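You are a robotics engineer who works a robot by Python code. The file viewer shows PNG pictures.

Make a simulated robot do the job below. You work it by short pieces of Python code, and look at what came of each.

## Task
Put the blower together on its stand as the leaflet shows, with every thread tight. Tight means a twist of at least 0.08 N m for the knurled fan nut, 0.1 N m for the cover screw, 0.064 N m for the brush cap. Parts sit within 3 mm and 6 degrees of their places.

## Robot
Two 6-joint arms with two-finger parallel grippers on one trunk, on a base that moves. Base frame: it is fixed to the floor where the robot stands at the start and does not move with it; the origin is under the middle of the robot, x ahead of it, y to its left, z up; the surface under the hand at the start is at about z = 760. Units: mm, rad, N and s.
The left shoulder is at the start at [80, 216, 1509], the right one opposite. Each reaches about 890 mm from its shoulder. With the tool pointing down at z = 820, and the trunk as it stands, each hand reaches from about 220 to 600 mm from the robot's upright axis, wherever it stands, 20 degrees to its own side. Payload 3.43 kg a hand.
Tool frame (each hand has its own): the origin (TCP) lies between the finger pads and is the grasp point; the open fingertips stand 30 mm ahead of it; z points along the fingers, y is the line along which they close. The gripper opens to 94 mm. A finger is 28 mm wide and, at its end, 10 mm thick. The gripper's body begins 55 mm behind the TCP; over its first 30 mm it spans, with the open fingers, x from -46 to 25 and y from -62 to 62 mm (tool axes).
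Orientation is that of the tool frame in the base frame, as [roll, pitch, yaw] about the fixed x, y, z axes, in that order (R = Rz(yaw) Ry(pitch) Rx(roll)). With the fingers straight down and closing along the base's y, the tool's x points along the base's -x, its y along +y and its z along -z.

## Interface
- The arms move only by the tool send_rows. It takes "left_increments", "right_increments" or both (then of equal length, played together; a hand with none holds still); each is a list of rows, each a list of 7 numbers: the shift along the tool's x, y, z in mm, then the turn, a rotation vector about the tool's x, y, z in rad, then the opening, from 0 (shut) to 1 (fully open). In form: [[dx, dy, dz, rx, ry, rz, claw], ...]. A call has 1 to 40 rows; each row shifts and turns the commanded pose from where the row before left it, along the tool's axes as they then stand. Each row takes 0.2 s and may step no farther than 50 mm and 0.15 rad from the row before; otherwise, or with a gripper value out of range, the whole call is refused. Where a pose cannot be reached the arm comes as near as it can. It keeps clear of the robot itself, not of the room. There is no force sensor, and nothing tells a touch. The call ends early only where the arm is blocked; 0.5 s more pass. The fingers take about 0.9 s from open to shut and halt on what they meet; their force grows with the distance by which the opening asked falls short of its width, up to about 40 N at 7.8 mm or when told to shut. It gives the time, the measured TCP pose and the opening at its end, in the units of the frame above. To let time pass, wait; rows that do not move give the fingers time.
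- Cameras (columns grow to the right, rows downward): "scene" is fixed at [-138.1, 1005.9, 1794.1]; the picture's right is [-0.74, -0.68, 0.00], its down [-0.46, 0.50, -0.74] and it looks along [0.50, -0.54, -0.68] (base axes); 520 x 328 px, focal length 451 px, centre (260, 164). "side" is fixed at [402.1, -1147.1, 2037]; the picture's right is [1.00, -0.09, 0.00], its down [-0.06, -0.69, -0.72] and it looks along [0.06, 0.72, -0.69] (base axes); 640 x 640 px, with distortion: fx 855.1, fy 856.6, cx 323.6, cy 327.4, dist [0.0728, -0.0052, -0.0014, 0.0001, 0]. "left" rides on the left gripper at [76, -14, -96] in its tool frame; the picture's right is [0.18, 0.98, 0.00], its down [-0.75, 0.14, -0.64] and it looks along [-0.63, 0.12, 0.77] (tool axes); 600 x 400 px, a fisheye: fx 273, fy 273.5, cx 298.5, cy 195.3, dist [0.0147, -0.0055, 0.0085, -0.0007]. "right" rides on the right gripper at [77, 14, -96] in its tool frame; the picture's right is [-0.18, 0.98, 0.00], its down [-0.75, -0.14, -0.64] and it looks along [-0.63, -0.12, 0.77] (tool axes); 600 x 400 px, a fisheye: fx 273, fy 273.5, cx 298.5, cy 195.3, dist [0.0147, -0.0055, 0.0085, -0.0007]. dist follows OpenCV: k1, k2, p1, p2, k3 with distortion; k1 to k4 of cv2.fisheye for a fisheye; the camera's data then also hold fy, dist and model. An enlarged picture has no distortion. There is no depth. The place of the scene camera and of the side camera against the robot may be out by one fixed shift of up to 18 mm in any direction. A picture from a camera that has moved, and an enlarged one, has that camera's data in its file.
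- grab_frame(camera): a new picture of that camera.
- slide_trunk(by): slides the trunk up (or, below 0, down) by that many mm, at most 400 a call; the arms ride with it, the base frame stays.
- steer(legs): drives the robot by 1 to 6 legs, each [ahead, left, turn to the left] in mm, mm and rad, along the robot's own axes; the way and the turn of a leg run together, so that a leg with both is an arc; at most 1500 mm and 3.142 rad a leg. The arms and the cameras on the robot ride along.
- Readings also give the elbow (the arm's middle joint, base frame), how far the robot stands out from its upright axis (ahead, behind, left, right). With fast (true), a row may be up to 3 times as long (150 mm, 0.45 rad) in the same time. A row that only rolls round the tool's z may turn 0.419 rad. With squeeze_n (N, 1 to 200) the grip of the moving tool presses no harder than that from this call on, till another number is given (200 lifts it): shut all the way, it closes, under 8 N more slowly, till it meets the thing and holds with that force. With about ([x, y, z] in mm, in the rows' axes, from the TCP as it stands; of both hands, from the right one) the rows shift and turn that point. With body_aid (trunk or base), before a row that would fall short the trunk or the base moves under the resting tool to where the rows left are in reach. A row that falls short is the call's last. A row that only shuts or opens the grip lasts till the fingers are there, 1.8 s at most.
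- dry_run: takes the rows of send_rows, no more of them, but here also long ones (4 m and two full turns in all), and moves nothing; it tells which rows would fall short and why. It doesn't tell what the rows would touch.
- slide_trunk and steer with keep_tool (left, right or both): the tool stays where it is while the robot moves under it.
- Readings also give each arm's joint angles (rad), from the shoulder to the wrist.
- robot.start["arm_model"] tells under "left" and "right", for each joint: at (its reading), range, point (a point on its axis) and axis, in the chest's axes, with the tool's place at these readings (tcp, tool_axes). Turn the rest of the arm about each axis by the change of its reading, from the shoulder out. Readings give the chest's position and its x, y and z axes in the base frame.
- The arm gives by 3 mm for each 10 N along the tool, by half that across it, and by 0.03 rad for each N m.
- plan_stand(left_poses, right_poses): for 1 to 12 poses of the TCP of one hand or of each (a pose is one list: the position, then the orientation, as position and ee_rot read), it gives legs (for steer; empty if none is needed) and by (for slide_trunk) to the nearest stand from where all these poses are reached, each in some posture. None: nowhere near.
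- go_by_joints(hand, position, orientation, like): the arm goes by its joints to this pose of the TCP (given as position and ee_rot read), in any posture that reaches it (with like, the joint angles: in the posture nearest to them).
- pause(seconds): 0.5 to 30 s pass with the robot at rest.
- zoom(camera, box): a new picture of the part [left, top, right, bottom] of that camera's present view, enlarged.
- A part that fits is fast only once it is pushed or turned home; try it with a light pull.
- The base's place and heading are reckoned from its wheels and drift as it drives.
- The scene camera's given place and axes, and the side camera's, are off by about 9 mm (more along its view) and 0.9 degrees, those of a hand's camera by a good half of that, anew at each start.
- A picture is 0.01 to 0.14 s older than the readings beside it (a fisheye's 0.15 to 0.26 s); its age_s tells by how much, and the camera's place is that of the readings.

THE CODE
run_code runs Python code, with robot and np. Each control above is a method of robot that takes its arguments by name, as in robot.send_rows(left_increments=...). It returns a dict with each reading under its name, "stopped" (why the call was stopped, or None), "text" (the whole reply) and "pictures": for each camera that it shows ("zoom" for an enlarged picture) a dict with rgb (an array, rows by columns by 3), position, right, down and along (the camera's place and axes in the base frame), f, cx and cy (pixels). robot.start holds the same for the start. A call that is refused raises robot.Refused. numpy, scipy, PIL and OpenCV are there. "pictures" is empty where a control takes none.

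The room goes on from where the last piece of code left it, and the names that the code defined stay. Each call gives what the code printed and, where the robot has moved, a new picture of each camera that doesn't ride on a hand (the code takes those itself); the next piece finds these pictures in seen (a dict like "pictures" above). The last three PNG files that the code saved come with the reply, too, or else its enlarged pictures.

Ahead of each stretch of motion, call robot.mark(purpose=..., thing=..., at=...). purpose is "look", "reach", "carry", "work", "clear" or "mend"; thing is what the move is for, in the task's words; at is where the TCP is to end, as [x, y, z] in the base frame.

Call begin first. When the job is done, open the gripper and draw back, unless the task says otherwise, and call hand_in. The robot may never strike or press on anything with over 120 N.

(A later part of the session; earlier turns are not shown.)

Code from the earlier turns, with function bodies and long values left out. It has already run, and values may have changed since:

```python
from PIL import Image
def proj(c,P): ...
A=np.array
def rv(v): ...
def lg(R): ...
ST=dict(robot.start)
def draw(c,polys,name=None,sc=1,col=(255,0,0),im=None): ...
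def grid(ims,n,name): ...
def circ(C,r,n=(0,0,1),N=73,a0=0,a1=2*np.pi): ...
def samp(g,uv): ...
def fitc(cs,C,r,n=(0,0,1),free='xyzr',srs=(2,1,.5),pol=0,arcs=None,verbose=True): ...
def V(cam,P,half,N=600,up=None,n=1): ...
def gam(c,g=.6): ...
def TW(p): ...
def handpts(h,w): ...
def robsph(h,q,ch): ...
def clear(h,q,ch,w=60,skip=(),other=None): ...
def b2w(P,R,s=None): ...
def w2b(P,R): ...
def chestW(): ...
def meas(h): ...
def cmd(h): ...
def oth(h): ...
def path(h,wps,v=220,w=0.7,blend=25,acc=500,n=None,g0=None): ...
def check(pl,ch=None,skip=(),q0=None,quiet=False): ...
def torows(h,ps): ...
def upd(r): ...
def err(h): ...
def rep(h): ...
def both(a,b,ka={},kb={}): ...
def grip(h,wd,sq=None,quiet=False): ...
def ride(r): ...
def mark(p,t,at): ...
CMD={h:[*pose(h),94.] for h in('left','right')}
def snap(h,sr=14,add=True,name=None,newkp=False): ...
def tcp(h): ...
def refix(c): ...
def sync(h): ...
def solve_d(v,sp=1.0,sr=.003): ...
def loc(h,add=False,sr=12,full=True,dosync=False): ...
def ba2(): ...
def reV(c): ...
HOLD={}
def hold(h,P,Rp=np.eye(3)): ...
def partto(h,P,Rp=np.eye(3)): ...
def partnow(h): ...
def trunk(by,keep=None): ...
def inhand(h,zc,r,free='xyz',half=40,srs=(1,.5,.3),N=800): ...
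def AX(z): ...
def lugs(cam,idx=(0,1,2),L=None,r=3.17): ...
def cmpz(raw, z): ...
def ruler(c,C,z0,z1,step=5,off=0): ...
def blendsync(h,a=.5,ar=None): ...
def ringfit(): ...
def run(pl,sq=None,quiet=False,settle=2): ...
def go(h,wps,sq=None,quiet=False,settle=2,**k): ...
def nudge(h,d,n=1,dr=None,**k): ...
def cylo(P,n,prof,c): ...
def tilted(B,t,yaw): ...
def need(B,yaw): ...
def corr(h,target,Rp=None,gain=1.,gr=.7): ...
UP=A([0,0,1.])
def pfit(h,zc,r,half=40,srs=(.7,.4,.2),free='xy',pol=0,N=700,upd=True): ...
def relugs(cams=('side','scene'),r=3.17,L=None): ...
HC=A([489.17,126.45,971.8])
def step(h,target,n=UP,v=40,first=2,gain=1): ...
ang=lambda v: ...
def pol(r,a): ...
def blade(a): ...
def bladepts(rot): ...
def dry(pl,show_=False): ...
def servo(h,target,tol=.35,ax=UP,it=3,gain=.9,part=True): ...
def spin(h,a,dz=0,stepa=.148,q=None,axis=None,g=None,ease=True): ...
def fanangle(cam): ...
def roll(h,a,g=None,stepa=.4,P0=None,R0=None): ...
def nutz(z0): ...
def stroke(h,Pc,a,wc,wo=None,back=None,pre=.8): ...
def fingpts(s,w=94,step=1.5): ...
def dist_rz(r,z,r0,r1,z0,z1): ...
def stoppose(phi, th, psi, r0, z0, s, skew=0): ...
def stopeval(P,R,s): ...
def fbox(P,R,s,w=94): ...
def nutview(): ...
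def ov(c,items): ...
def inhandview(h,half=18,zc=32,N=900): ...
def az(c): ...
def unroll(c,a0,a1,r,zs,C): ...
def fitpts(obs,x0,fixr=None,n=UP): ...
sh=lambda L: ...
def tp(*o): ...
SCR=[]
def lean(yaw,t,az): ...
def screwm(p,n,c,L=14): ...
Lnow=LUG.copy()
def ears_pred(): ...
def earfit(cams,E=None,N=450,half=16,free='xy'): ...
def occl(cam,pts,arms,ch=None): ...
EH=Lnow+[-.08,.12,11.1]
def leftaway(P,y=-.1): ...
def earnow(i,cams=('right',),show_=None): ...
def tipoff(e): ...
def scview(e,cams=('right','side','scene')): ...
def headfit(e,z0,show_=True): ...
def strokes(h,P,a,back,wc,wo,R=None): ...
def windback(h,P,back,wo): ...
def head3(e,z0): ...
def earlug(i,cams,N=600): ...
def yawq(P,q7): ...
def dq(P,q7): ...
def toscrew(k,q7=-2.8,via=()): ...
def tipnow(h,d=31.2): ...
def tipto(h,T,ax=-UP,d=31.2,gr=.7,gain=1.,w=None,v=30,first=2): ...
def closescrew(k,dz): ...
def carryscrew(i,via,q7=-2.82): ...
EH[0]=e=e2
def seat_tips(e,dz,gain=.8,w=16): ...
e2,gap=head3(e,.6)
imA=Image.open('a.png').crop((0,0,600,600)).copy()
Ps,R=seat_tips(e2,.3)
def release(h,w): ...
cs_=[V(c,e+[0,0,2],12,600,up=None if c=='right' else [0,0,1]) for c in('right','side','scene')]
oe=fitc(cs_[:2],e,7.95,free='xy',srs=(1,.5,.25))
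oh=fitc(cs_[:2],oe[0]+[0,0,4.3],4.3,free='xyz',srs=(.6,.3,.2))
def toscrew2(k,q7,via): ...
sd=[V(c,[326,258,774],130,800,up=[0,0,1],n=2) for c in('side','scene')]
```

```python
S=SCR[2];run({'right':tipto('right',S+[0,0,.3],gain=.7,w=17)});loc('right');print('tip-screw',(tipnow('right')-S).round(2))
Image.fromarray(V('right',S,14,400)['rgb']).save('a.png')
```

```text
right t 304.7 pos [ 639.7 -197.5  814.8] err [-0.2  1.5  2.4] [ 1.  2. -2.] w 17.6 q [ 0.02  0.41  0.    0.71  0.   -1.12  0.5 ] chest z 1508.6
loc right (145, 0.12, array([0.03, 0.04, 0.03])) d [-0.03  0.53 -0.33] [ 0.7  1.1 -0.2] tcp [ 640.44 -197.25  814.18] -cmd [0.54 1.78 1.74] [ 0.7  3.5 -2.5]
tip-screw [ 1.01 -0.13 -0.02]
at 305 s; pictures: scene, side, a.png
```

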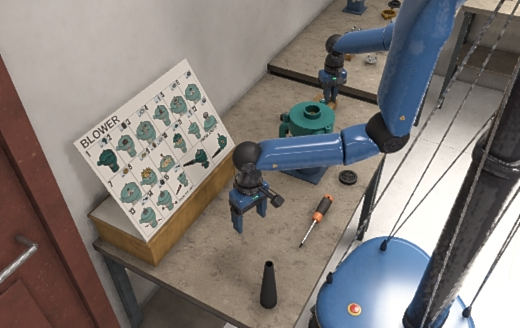

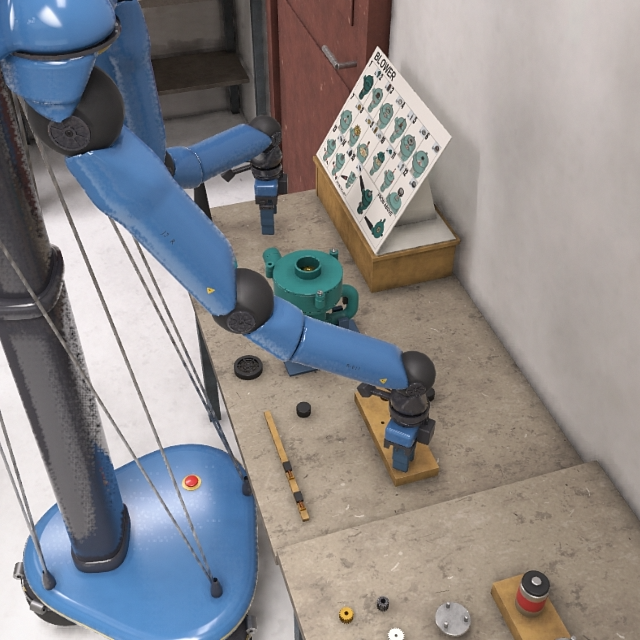

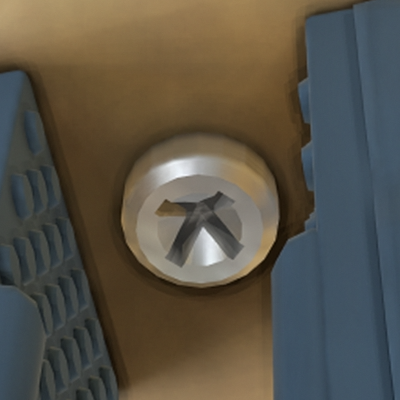

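```python
closescrew(2,-.2)
```

```text
right t 306.5 pos [ 640.2 -198.9  814.2] err [ 1.1 -0.   2. ] [ 2. -1. -0.] w 9.9 q [ 0.02  0.41  0.    0.72  0.   -1.12  0.5 ] chest z 1508.6
loc right (129, 0.13, array([0.03, 0.04, 0.03])) d [-0.2   1.19 -0.2 ] [-0.3  1.8  0.2] tcp [ 639.26 -197.01  814.16] -cmd [0.17 1.92 1.91] [ 0.   1.4 -1.6]
tip-screw [-0.11  0.09 -0.04]
C [ 639.54 -197.29  787.  ] r 4.3 tilt  res 0.028 inl 70 / 121
hold right [-0.35 -0.11 31.16] [-0.001  0.    -1.   ]
at 307 s; pictures: scene, side, a.png
```

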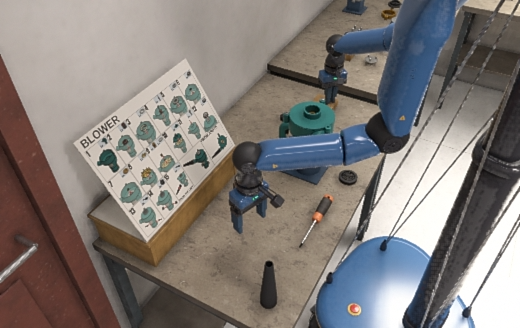

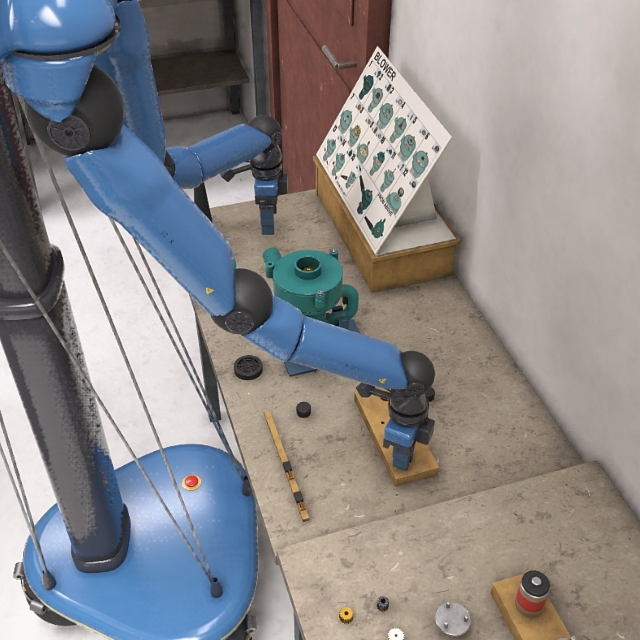

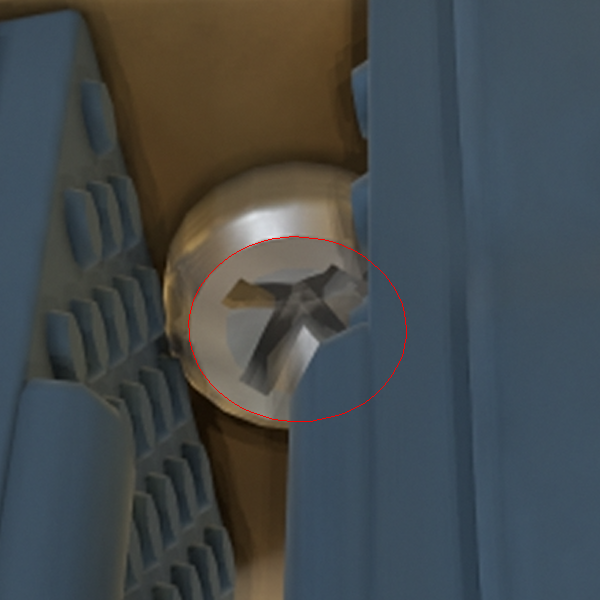

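```python
def carryscrew2(i,via,q7):
    blendsync('right',.5,.5);P,R=cmd('right');e=EH[i];q0=ST['right_joint angles'][6]
    mark('carry','cover screw',e+[0,0,35])
    R1=dq(e,q7);Q=HOLD['right'][1];n=R1@Q[:,2];R1=rv(np.cross(n,UP)*.5)@R1;P1=e+[0,0,20]-R1@HOLD['right'][0]
    up=path('right',[(P+[0,0,18],None,None)],v=45,blend=1)
    sv=CMD['right'];CMD['right']=[*w2b(*up[-1][:2]),sv[2]]
    pts=[P+[0,0,18],P+[0,0,50]]+[A(v,float) for v in via]+[P1+[0,0,2]]
    L=np.r_[0,np.cumsum([np.linalg.norm(b-a) for a,b in zip(pts[:-1],pts[1:])])];f=L/L[-1]
    rest=path('right',[(p,dq(p,q0+(q7-q0)*t),None) for p,t in zip(pts[1:-1],f[1:-1])]+[(pts[-1],R1,None),(P1,None,None)],v=220,blend=20);CMD['right']=sv
    pl={'right':up+rest};check(pl);print('lowest tip near the cover',min(p[2]-45.5 for p,r,g in rest if np.linalg.norm((p-HC)[:2])<100).round(1))
    run(pl,settle=3);loc('right')
    e,cs_=earnow(i,('right',));EH[i]=e;tipoff(e)
    p,R=partnow('right');cs_+=[V(c,e+[0,0,5],16,600,up=[0,0,1]) for c in('side','scene')]
    grid([draw(gam(c,.8),screwm(p,R[:,2],c)+[circ(e,7.95),circ(e,4.37)]) for c in cs_],3,'a.png');return e
EH[2]=A([*Lnow[2][:2],981.85])+[-.08,-.15,0]
e=carryscrew2(2,[[490,-55,990],[420,45,1033]],-2.3)
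```

```text
right rows 33 ikerr (0.0, 32) margin (0.03, 5) dq 0.12 q [-0.98  0.17  0.    1.77  0.   -1.94 -2.3 ] {'housing': (21, 32), 'block': (6, 0), 'table': (29, 0)}
lowest tip near the cover 987.5
right t 313.8 pos [ 415.9  147.8 1033.9] err [-0.7 -0.6  0.9] [ 5.  1. -1.] w 9.9 q [-0.98  0.16  0.    1.78  0.   -1.94 -2.3 ] chest z 1508.6
loc right (256, 0.07, array([0.06, 0.04, 0.01])) d [ 1.08  0.74 -0.14] [ 0.8 -1.3  1.8] tcp [ 416.25  148.37 1032.89] -cmd [-0.4   0.01 -0.12] [ 3.  -0.2  2.8]
ear 2 [0.18 0.62 0.  ]
tip off [-0.57 -0.47  5.88] head off [-0.58 -0.51 19.88]
at 314 s; pictures: scene, side, a.png
```

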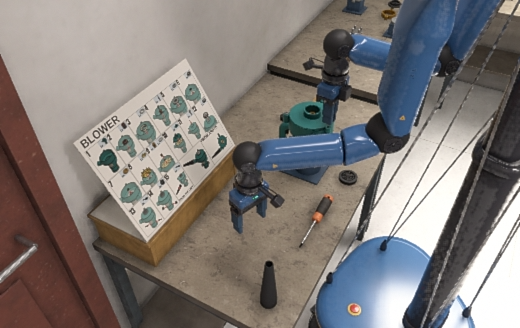

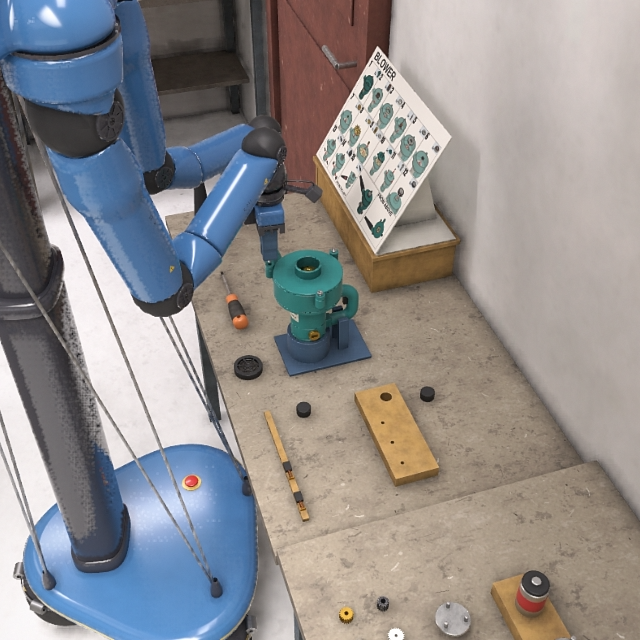

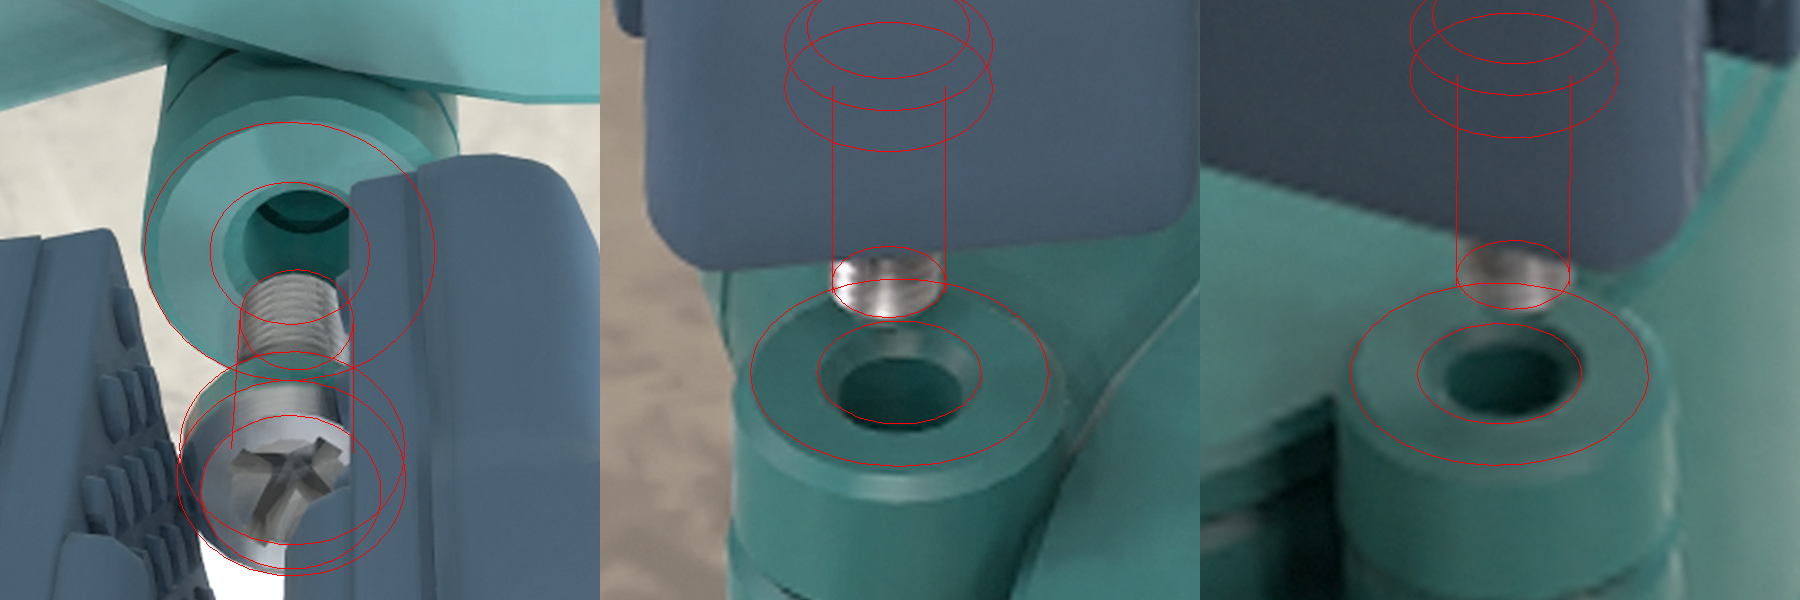

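```python
cs_=[V(c,e,12,500,up=[0,0,1]) for c in('side','scene')];o=fitc(cs_,e-[0,0,1.1],3.34,free='xy',srs=(1,.5,.25),pol=1)
EH[2]=e=A([*o[0][:2],981.85]);d=tipoff(e);P,R=cmd('right');P=P-[d[0]*.8,d[1]*.8,0]
run({'right':[(P-[0,0,z],R,5.5) for z in(1.5,3.5,d[2]-1.0)]});loc('right');d=tipoff(e);cs_=scview(e)
```

```text
C [416.5  148.43 980.75] r 3.34 tilt  res 0.066 inl 214 / 242
tip off [-0.6   0.14  5.88] head off [-0.61  0.09 19.88]
right t 314.9 pos [ 416.   146.2 1027.6] err [-1.1 -2.1 -0.5] [ 5.  1. -1.] w 9.9 q [-0.98  0.16  0.    1.78  0.   -1.93 -2.3 ] chest z 1508.6
loc right (253, 0.07, array([0.05, 0.04, 0.01])) d [1.   0.69 0.8 ] [ 0.  -1.4  0. ] tcp [ 416.53  146.81 1028.06] -cmd [-0.61 -1.44 -0.06] [3.1 0.1 0.9]
tip off [-0.34 -1.42  1.05] head off [-0.34 -1.47 15.05]
at 315 s; pictures: scene, side, a.png
```

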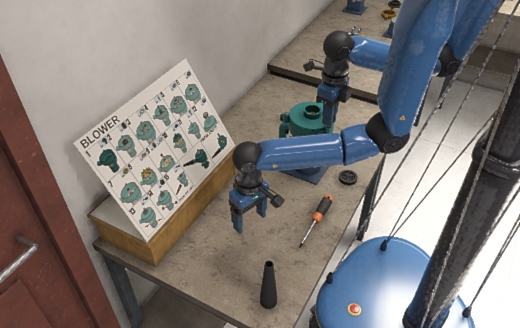

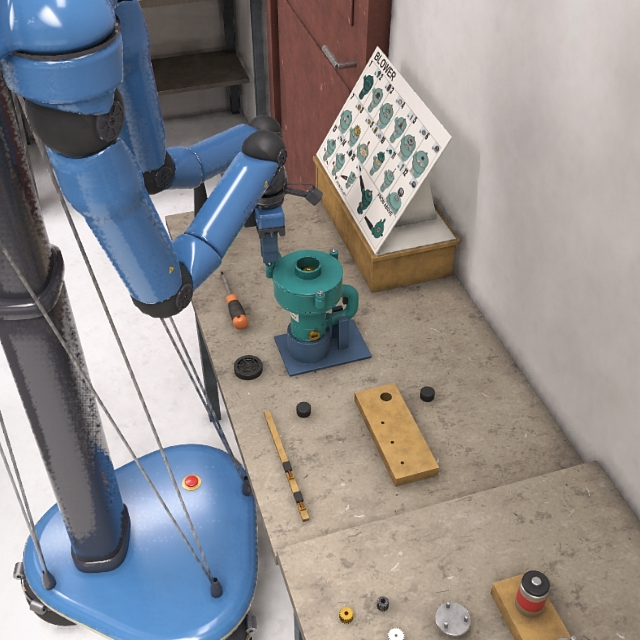

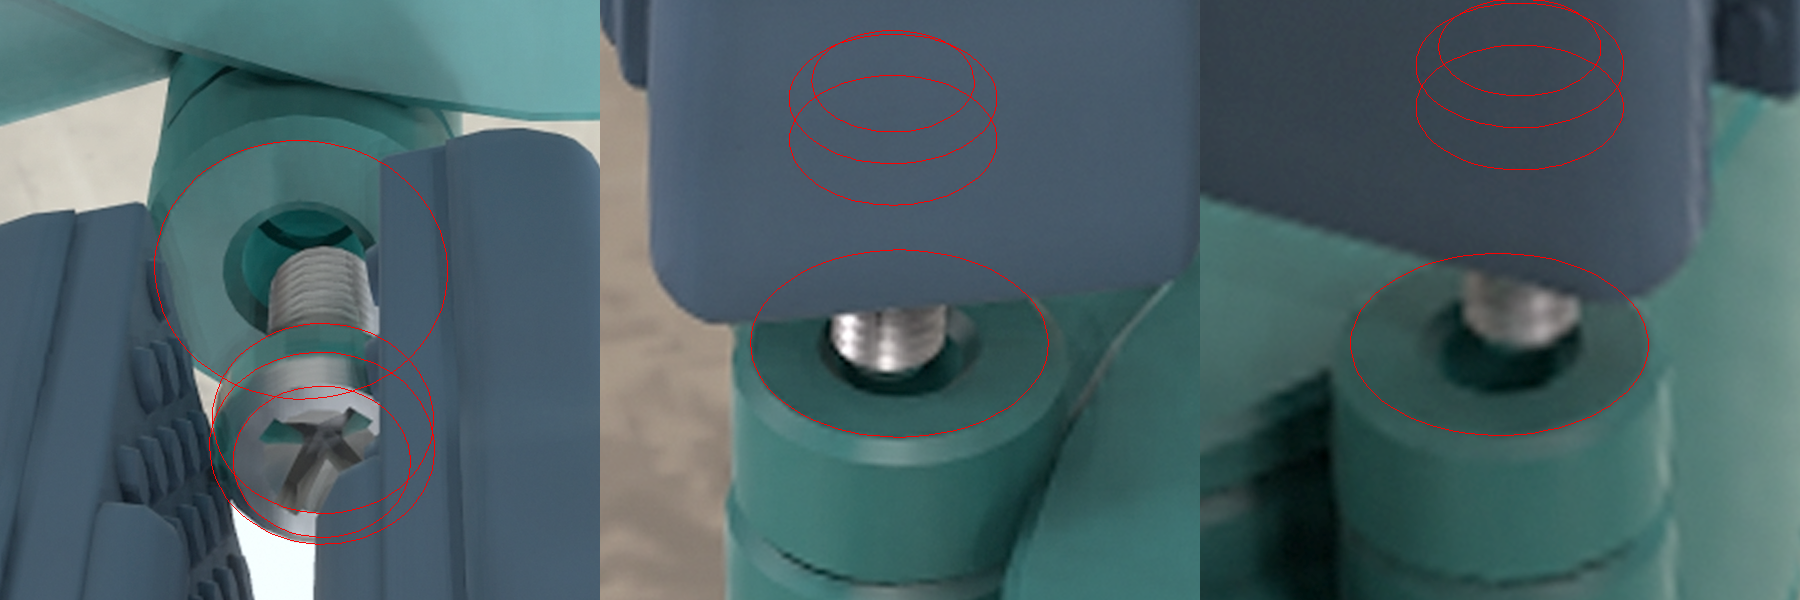

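```python
P,R=cmd('right');P=P-[d[0]*.6,d[1]*.6,0]
run({'right':[(P,R,5.5)]+[(P-[0,0,z],R,5.5) for z in(1.5,3.5,6.0)]});loc('right');d=tipoff(e);cs_=scview(e)
```

```text
right t 316.2 pos [ 416.6  146.7 1022.8] err [-0.7 -2.4  0.7] [ 5.  1. -1.] w 9.9 q [-0.97  0.16  0.    1.76  0.   -1.91 -2.3 ] chest z 1508.6
loc right (228, 0.06, array([0.06, 0.04, 0.01])) d [0.99 0.72 0.  ] [-0.1 -0.9  0.1] tcp [ 417.67  147.77 1021.92] -cmd [ 0.33 -1.34 -0.2 ] [3.2 0.1 1. ]
tip off [ 0.81 -0.46 -5.09] head off [ 0.8  -0.51  8.91]
at 316 s; pictures: scene, side, a.png
```

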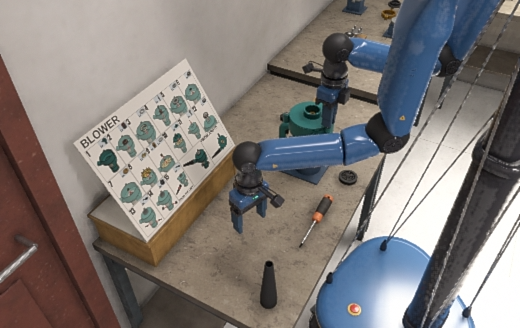

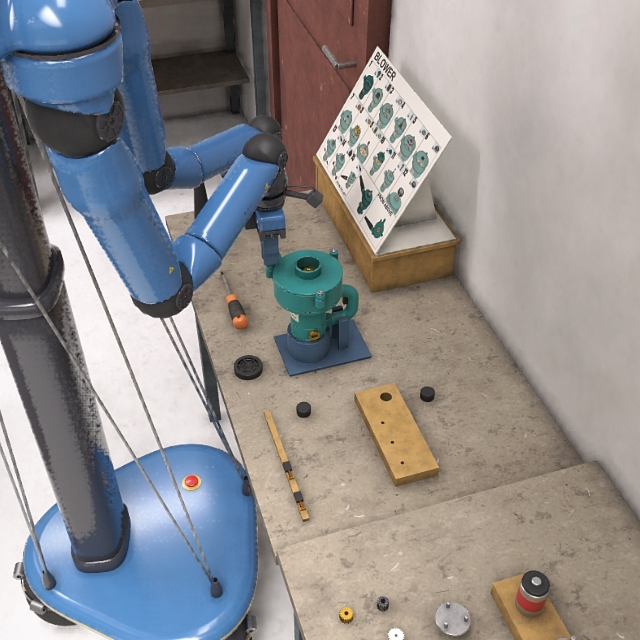

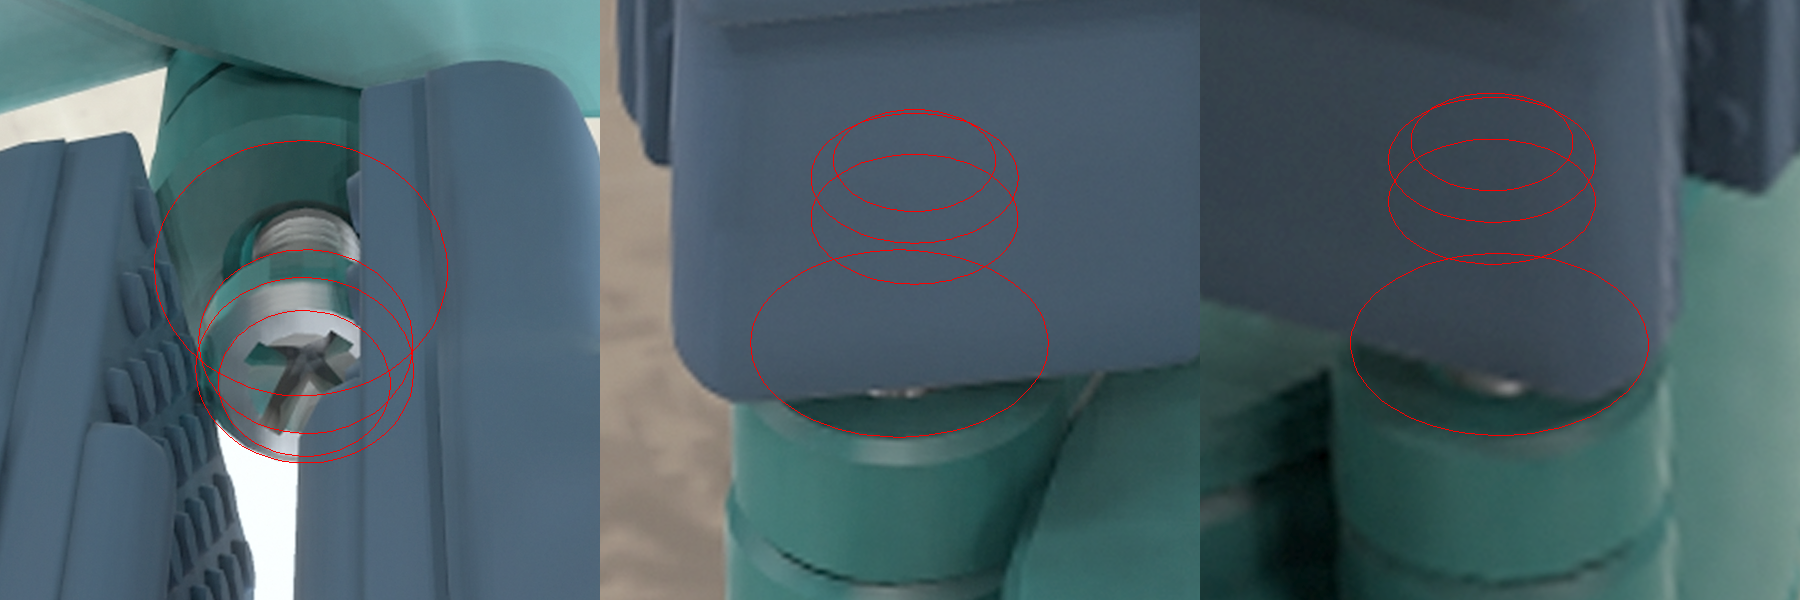

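```python
P,R=cmd('right');P=P+[-.8,.3,0]
run({'right':[(P-[0,0,z],R,5.5) for z in(1.0,3.2,5.3,6.7)]});loc('right');d=tipoff(e);cs_=scview(e)
```

```text
right t 317.5 pos [ 416.8  148.3 1017.1] err [ 0.3 -1.1  1.7] [ 5.  1. -1.] w 9.9 q [-0.98  0.16  0.    1.74  0.   -1.9  -2.3 ] chest z 1508.6
loc right (226, 0.06, array([0.05, 0.04, 0.01])) d [ 1.39  0.11 -0.07] [ 0.2 -0.9 -0.9] tcp [ 416.21  148.16 1016.92] -cmd [-0.33 -1.25  1.5 ] [ 3.3 -0.4  1.1]
tip off [ -0.64  -0.07 -10.08] head off [-0.65 -0.11  3.91]
at 318 s; pictures: scene, side, a.png
```

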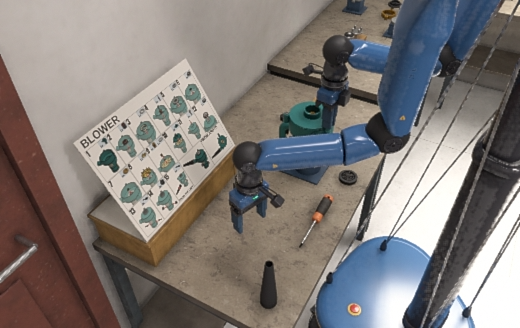

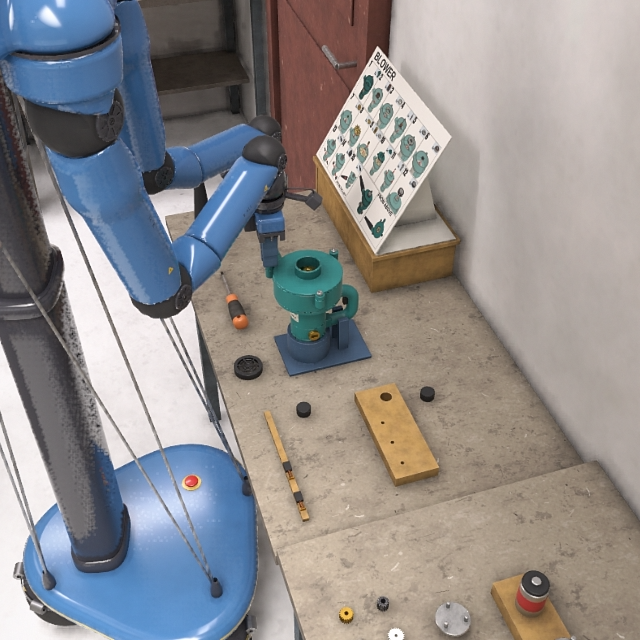

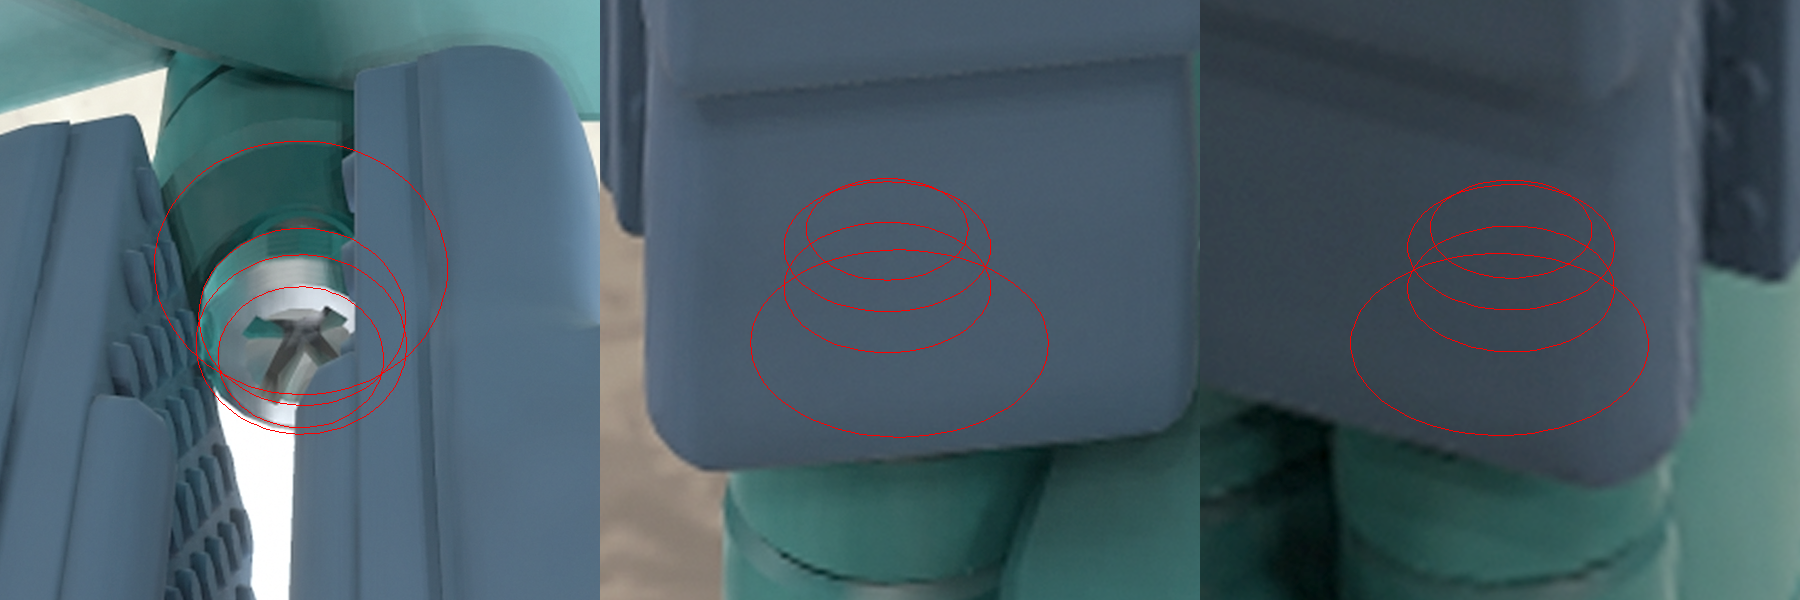

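```python
mark('work','cover screw',cmd('right')[0])
P,R=cmd('right');Ps=P+[.1,0,-.6];print(Ps)
pl={'right':[(Ps,R,5.5)]+roll('right',5.16,P0=Ps,R0=R)};check(pl)
run(pl,settle=3);loc('right');d=tipoff(e)
cs_=[headfit(e,d[2]+14)]+[V(c,e+[0,0,3],16,600,up=[0,0,1]) for c in('side','scene')];grid(cs_,3,'a.png')
```

```text
[ 416.641  149.405 1014.822]
right rows 15 ikerr (0.0, 14) margin (0.12, 5) dq 0.4 q [-0.98  0.16  0.    1.72  0.   -1.88  2.86] {'housing': (2, 0)}
right t 321.2 pos [ 416.   147.6 1016.9] err [-0.6 -1.8  2.1] [ 5. -5.  0.] w 9.9 q [-0.98  0.15  0.    1.74  0.   -1.89  2.86] chest z 1508.6
loc right (177, 0.16, array([0.07, 0.05, 0.05])) d [2.61 1.65 2.35] [-1.   0.6  1.3] tcp [ 416.84  148.68 1016.26] -cmd [ 0.2  -0.72  1.43] [ 5.  -2.1 -1.1]
tip off [  0.2    0.18 -10.75] head off [0.18 0.1  3.25]
ear moved [-0.07  0.22  0.  ] gap 2.92 side [ 0.15 -0.16  0.  ] head in tool [-0.42 -0.19 31.49]
at 321 s; pictures: scene, side, a.png
```

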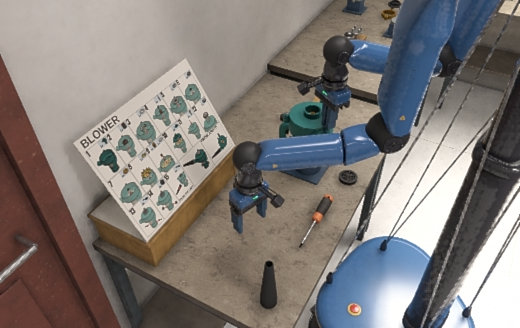

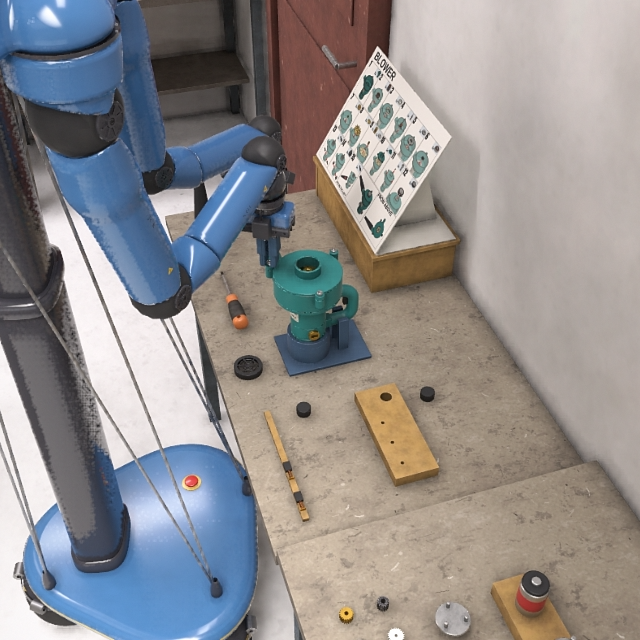

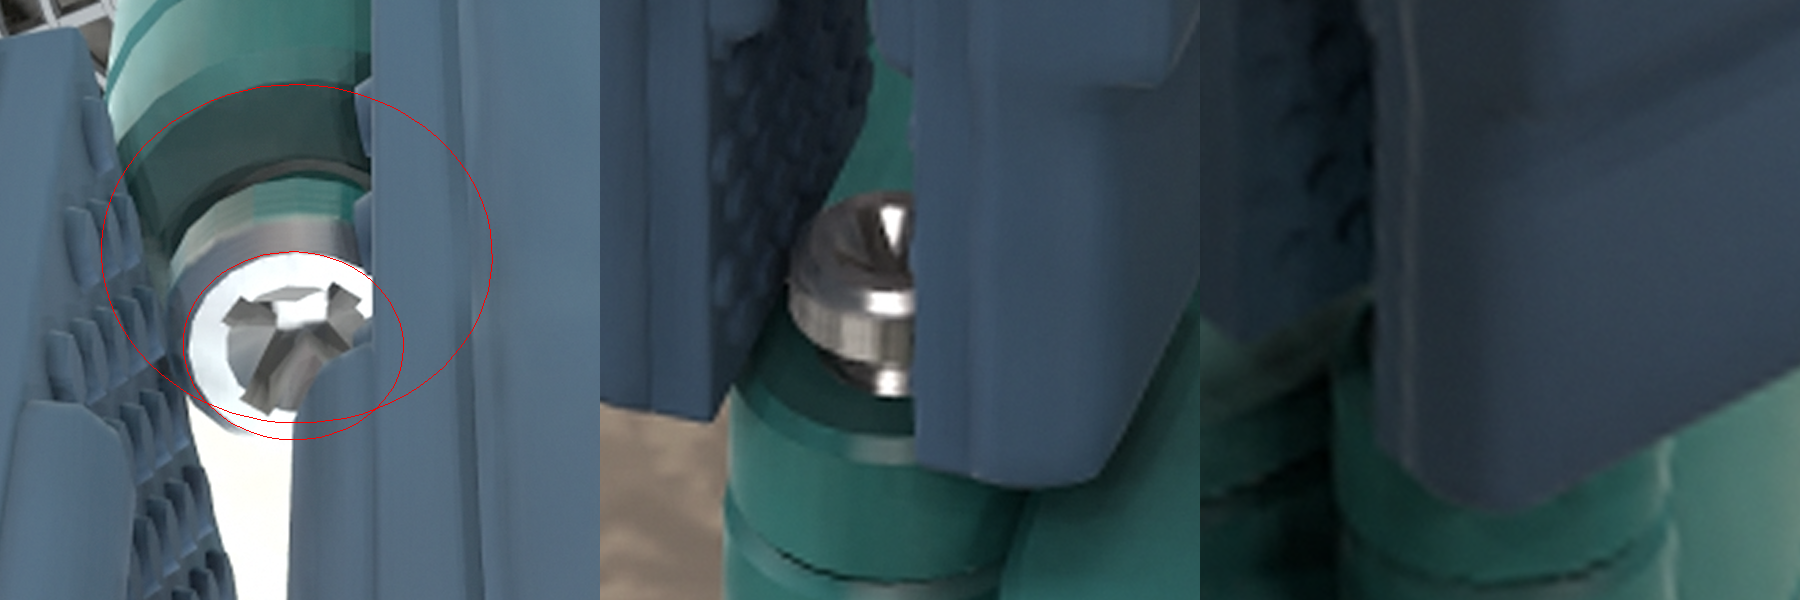

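```python
def cycle(e,dz,a=5.68,back=5.68,wc=5.5):
    Ps=cmd('right')[0]
    run({'right':windback('right',Ps,back,16)},settle=2,quiet=True);loc('right')
    Ps,R=seat_tips(e,dz,gain=.6)
    run({'right':[(Ps,R,16)]+strokes('right',Ps,a,0,wc,16)},settle=3,quiet=True);loc('right');print('tips',(tipnow('right')-e).round(2),'w',ST['right_grip_width'])
    c=V('side',e+[0,0,3],12,450,up=[0,0,1]);return [V('right',e+[0,0,3],12,450),c]
ims=[]
for dz in(1.6,1.0,.7): ims+=cycle(e,dz)
grid([ims[0],ims[2],ims[4],ims[1],ims[3],ims[5]],3,'a.png')
```

```text
loc right (204, 0.07, array([0.06, 0.05, 0.02])) d [ 0.41  0.3  -0.5 ] [ 1.2 -1.4  1. ] tcp [ 416.9   147.84 1014.85] -cmd [ 0.26 -1.57  0.03] [ 3.4 -7.2  0.8]
loc right (160, 0.18, array([0.08, 0.05, 0.06])) d [1.39 1.03 0.76] [-1.   1.7 -1.3] tcp [ 416.96  149.22 1014.37] -cmd [ 0.69 -0.49 -0.25] [ 4.2  0.1 -1.8]
tips [0.45 0.91 1.32] w 9.6
loc right (198, 0.07, array([0.07, 0.06, 0.02])) d [ 1.39  0.17 -1.33] [ 2.  -2.  -5.8] tcp [ 416.23  148.61 1014.74] -cmd [-0.05 -1.09  0.12] [ 7.  -1.7  0.6]
loc right (174, 0.19, array([0.07, 0.05, 0.05])) d [0.72 1.49 0.73] [ 1.   3.5 -1.7] tcp [ 416.66  148.76 1013.68] -cmd [ 0.25 -0.71 -0.25] [ 5.  -1.9 -2. ]
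tips [0.21 0.48 0.63] w 9.6
loc right (195, 0.07, array([0.07, 0.06, 0.02])) d [1.12 1.18 0.48] [-0.5 -1.3  0.2] tcp [ 415.82  148.77 1013.89] -cmd [-0.59 -0.7  -0.04] [ 4.2 -3.6  1.3]
loc right (176, 0.16, array([0.06, 0.05, 0.05])) d [ 0.17  0.7  -0.34] [-1.7  0.4 -0. ] tcp [ 417.59  149.2  1013.33] -cmd [ 0.83  0.   -0.46] [2.2 3.4 0.9]
tips [0.97 0.82 0.28] w 9.6
at 350 s; pictures: scene, side, a.png
```

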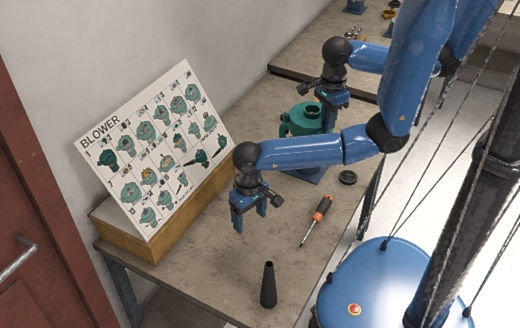

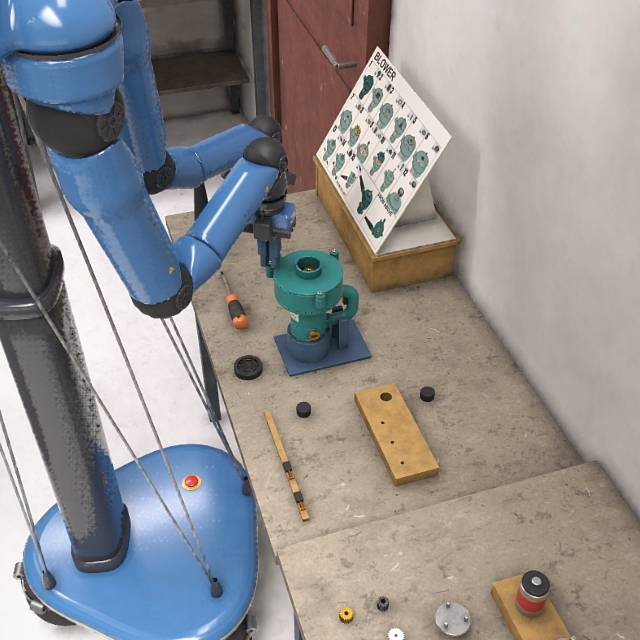

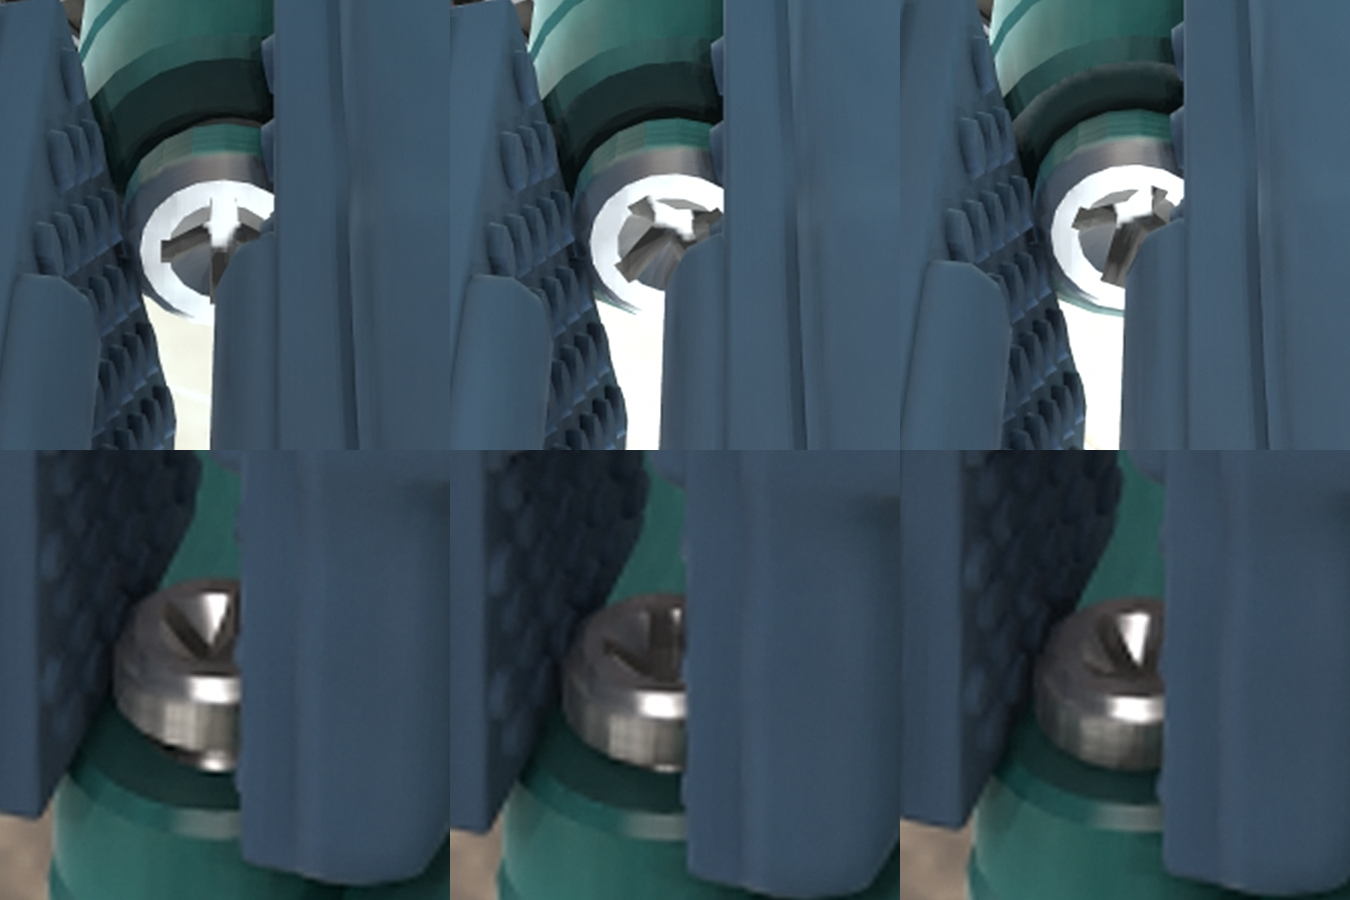

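```python
def crossang(cam,C,r=3.25,c=None):
    c=c or V(cam,C,8,500,up=None if cam in('left','right') else [0,0,1]);o=fitc([c],C,4.3,free='xy',srs=(.7,.4,.2),verbose=False);C=o[0]
    a=np.radians(np.arange(0,360,1.));pts=lambda r:C+np.stack([r*np.cos(a),r*np.sin(a),0*a],1)
    g=c['rgb'].astype(np.float32).mean(2);I=samp(g,proj(c,pts(r))[None])[0];J=samp(g,proj(c,pts(3.95))[None])[0]
    dv=np.minimum(abs(I-J),25);ph=np.degrees(np.angle((dv*np.exp(4j*a)).sum()))/4%90
    im=draw(c,[circ(*o)]+[A([C-pol(4,ph+k),C+pol(4,ph+k)]) for k in(0,90)]);print(cam,'cross',round(ph,1),'C',C.round(2));return ph,C,im
Ps=cmd('right')[0]
run({'right':windback('right',Ps,4.4,16)},settle=3,quiet=True);loc('right')
ph0,C_,im0=crossang('right',e+[0,0,4.4])
Ps,R=seat_tips(e,.3,gain=.6)
run({'right':[(Ps,R,16)]+strokes('right',Ps,4.4,0,4.5,16)},settle=3,quiet=True);release('right',18)
ph1,C_,im1=crossang('right',e+[0,0,3.9]);print('turned (mod 90)',(ph0-ph1)%90,'hand',np.degrees(4.4)%90)
cs_=[V(c,e+[0,0,2],12,500,up=None if c=='right' else [0,0,1]) for c in('right','side')];oh=fitc(cs_,C_,4.3,free='xyz',srs=(.6,.3,.2))
grid([im0,im1,draw(cs_[1],[circ(*oh)])],3,'a.png')
```

```text
loc right (106, 0.18, array([0.09, 0.06, 0.05])) d [ 1.31 -1.74  1.79] [ 2.3 -0.6  1.5] tcp [ 416.44  148.43 1016.16] -cmd [-0.32 -0.77  2.37] [ 1.5  1.3 -0.6]
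right cross 35.3 C [416.19 148.08 986.25]
loc right (161, 0.18, array([0.06, 0.05, 0.05])) d [ 0.75  1.47 -0.53] [ 0.8  2.6 -0.5] tcp [ 416.53  148.09 1012.89] -cmd [-0.29 -1.08  1.91] [-1.3  1.  -5. ]
loc right (186, 0.17, array([0.07, 0.05, 0.05])) d [ 2.93  0.59 -0.69] [0.1 1.4 0.3] tcp [ 417.74  149.22 1011.48] -cmd [0.92 0.05 0.5 ] [-1.8  1.6  1.6]
spring back [ 1.21  1.13 -1.41] tool axes mrad [ 0.45 -0.61 -6.58] -> N m about the tool axis -0.219
right cross 37.3 C [416.72 149.15 985.75]
turned (mod 90) 87.99933084354473 hand 72.10142985756224
C [416.67 149.08 985.62] r 4.3 tilt  res 0.05 inl 177 / 242
at 360 s; pictures: scene, side, a.png
```

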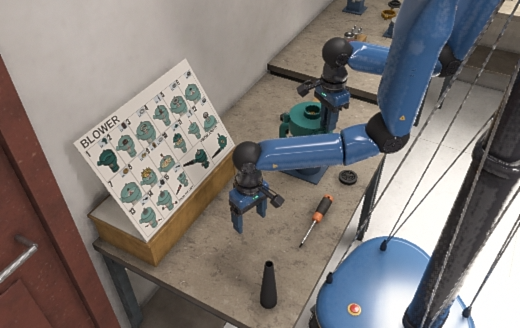

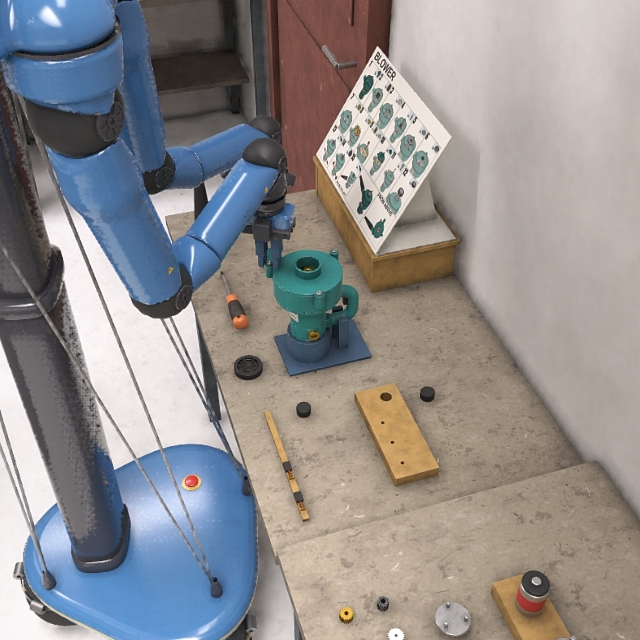

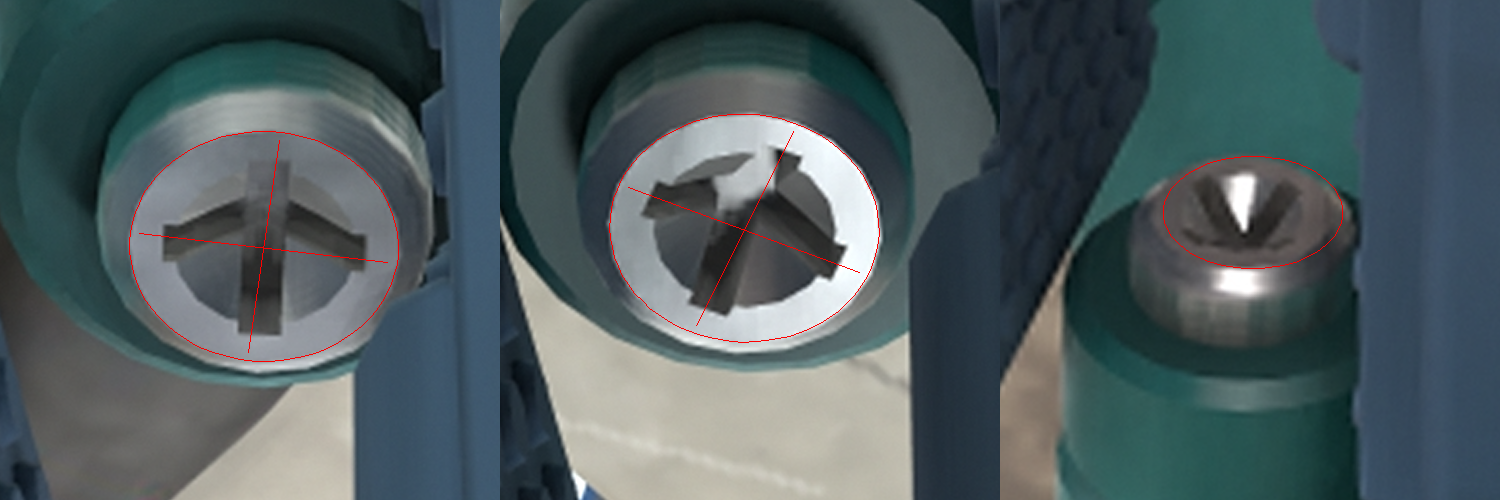

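```python
EH[2]=A([*oh[0][:2],981.7])
cs_=[V(c,EH[1]+[0,0,4],12,500,up=[0,0,1]) for c in('side','scene')];oh1=fitc(cs_,EH[1]+[.3,-.4,5.],4.3,free='xyz',srs=(.8,.4,.2))
oe1=fitc(cs_[:1],EH[1]*[1,1,0]+[.3,-.4,981.7],7.95,free='xy',srs=(.8,.4,.2))
ims=[draw(c,[circ(*oh1),circ(*oe1)]) for c in cs_]
sd=[V(c,[326,258,774],125,900,up=[0,0,1],n=2) for c in('side','scene')]
o=Image.new('RGB',(1800,1400));o.paste(Image.fromarray(sd[0]['rgb']),(0,0));o.paste(Image.fromarray(sd[1]['rgb']),(900,0));o.paste(ims[0],(0,900));o.paste(ims[1],(500,900));o.save('a.png')
```

```text
C [506.66  51.5  987.01] r 4.3 tilt  res 0.066 inl 83 / 242
C [507.05  51.68 981.7 ] r 7.95 tilt  res 0.083 inl 51 / 121
at 360 s; pictures: a.png
```

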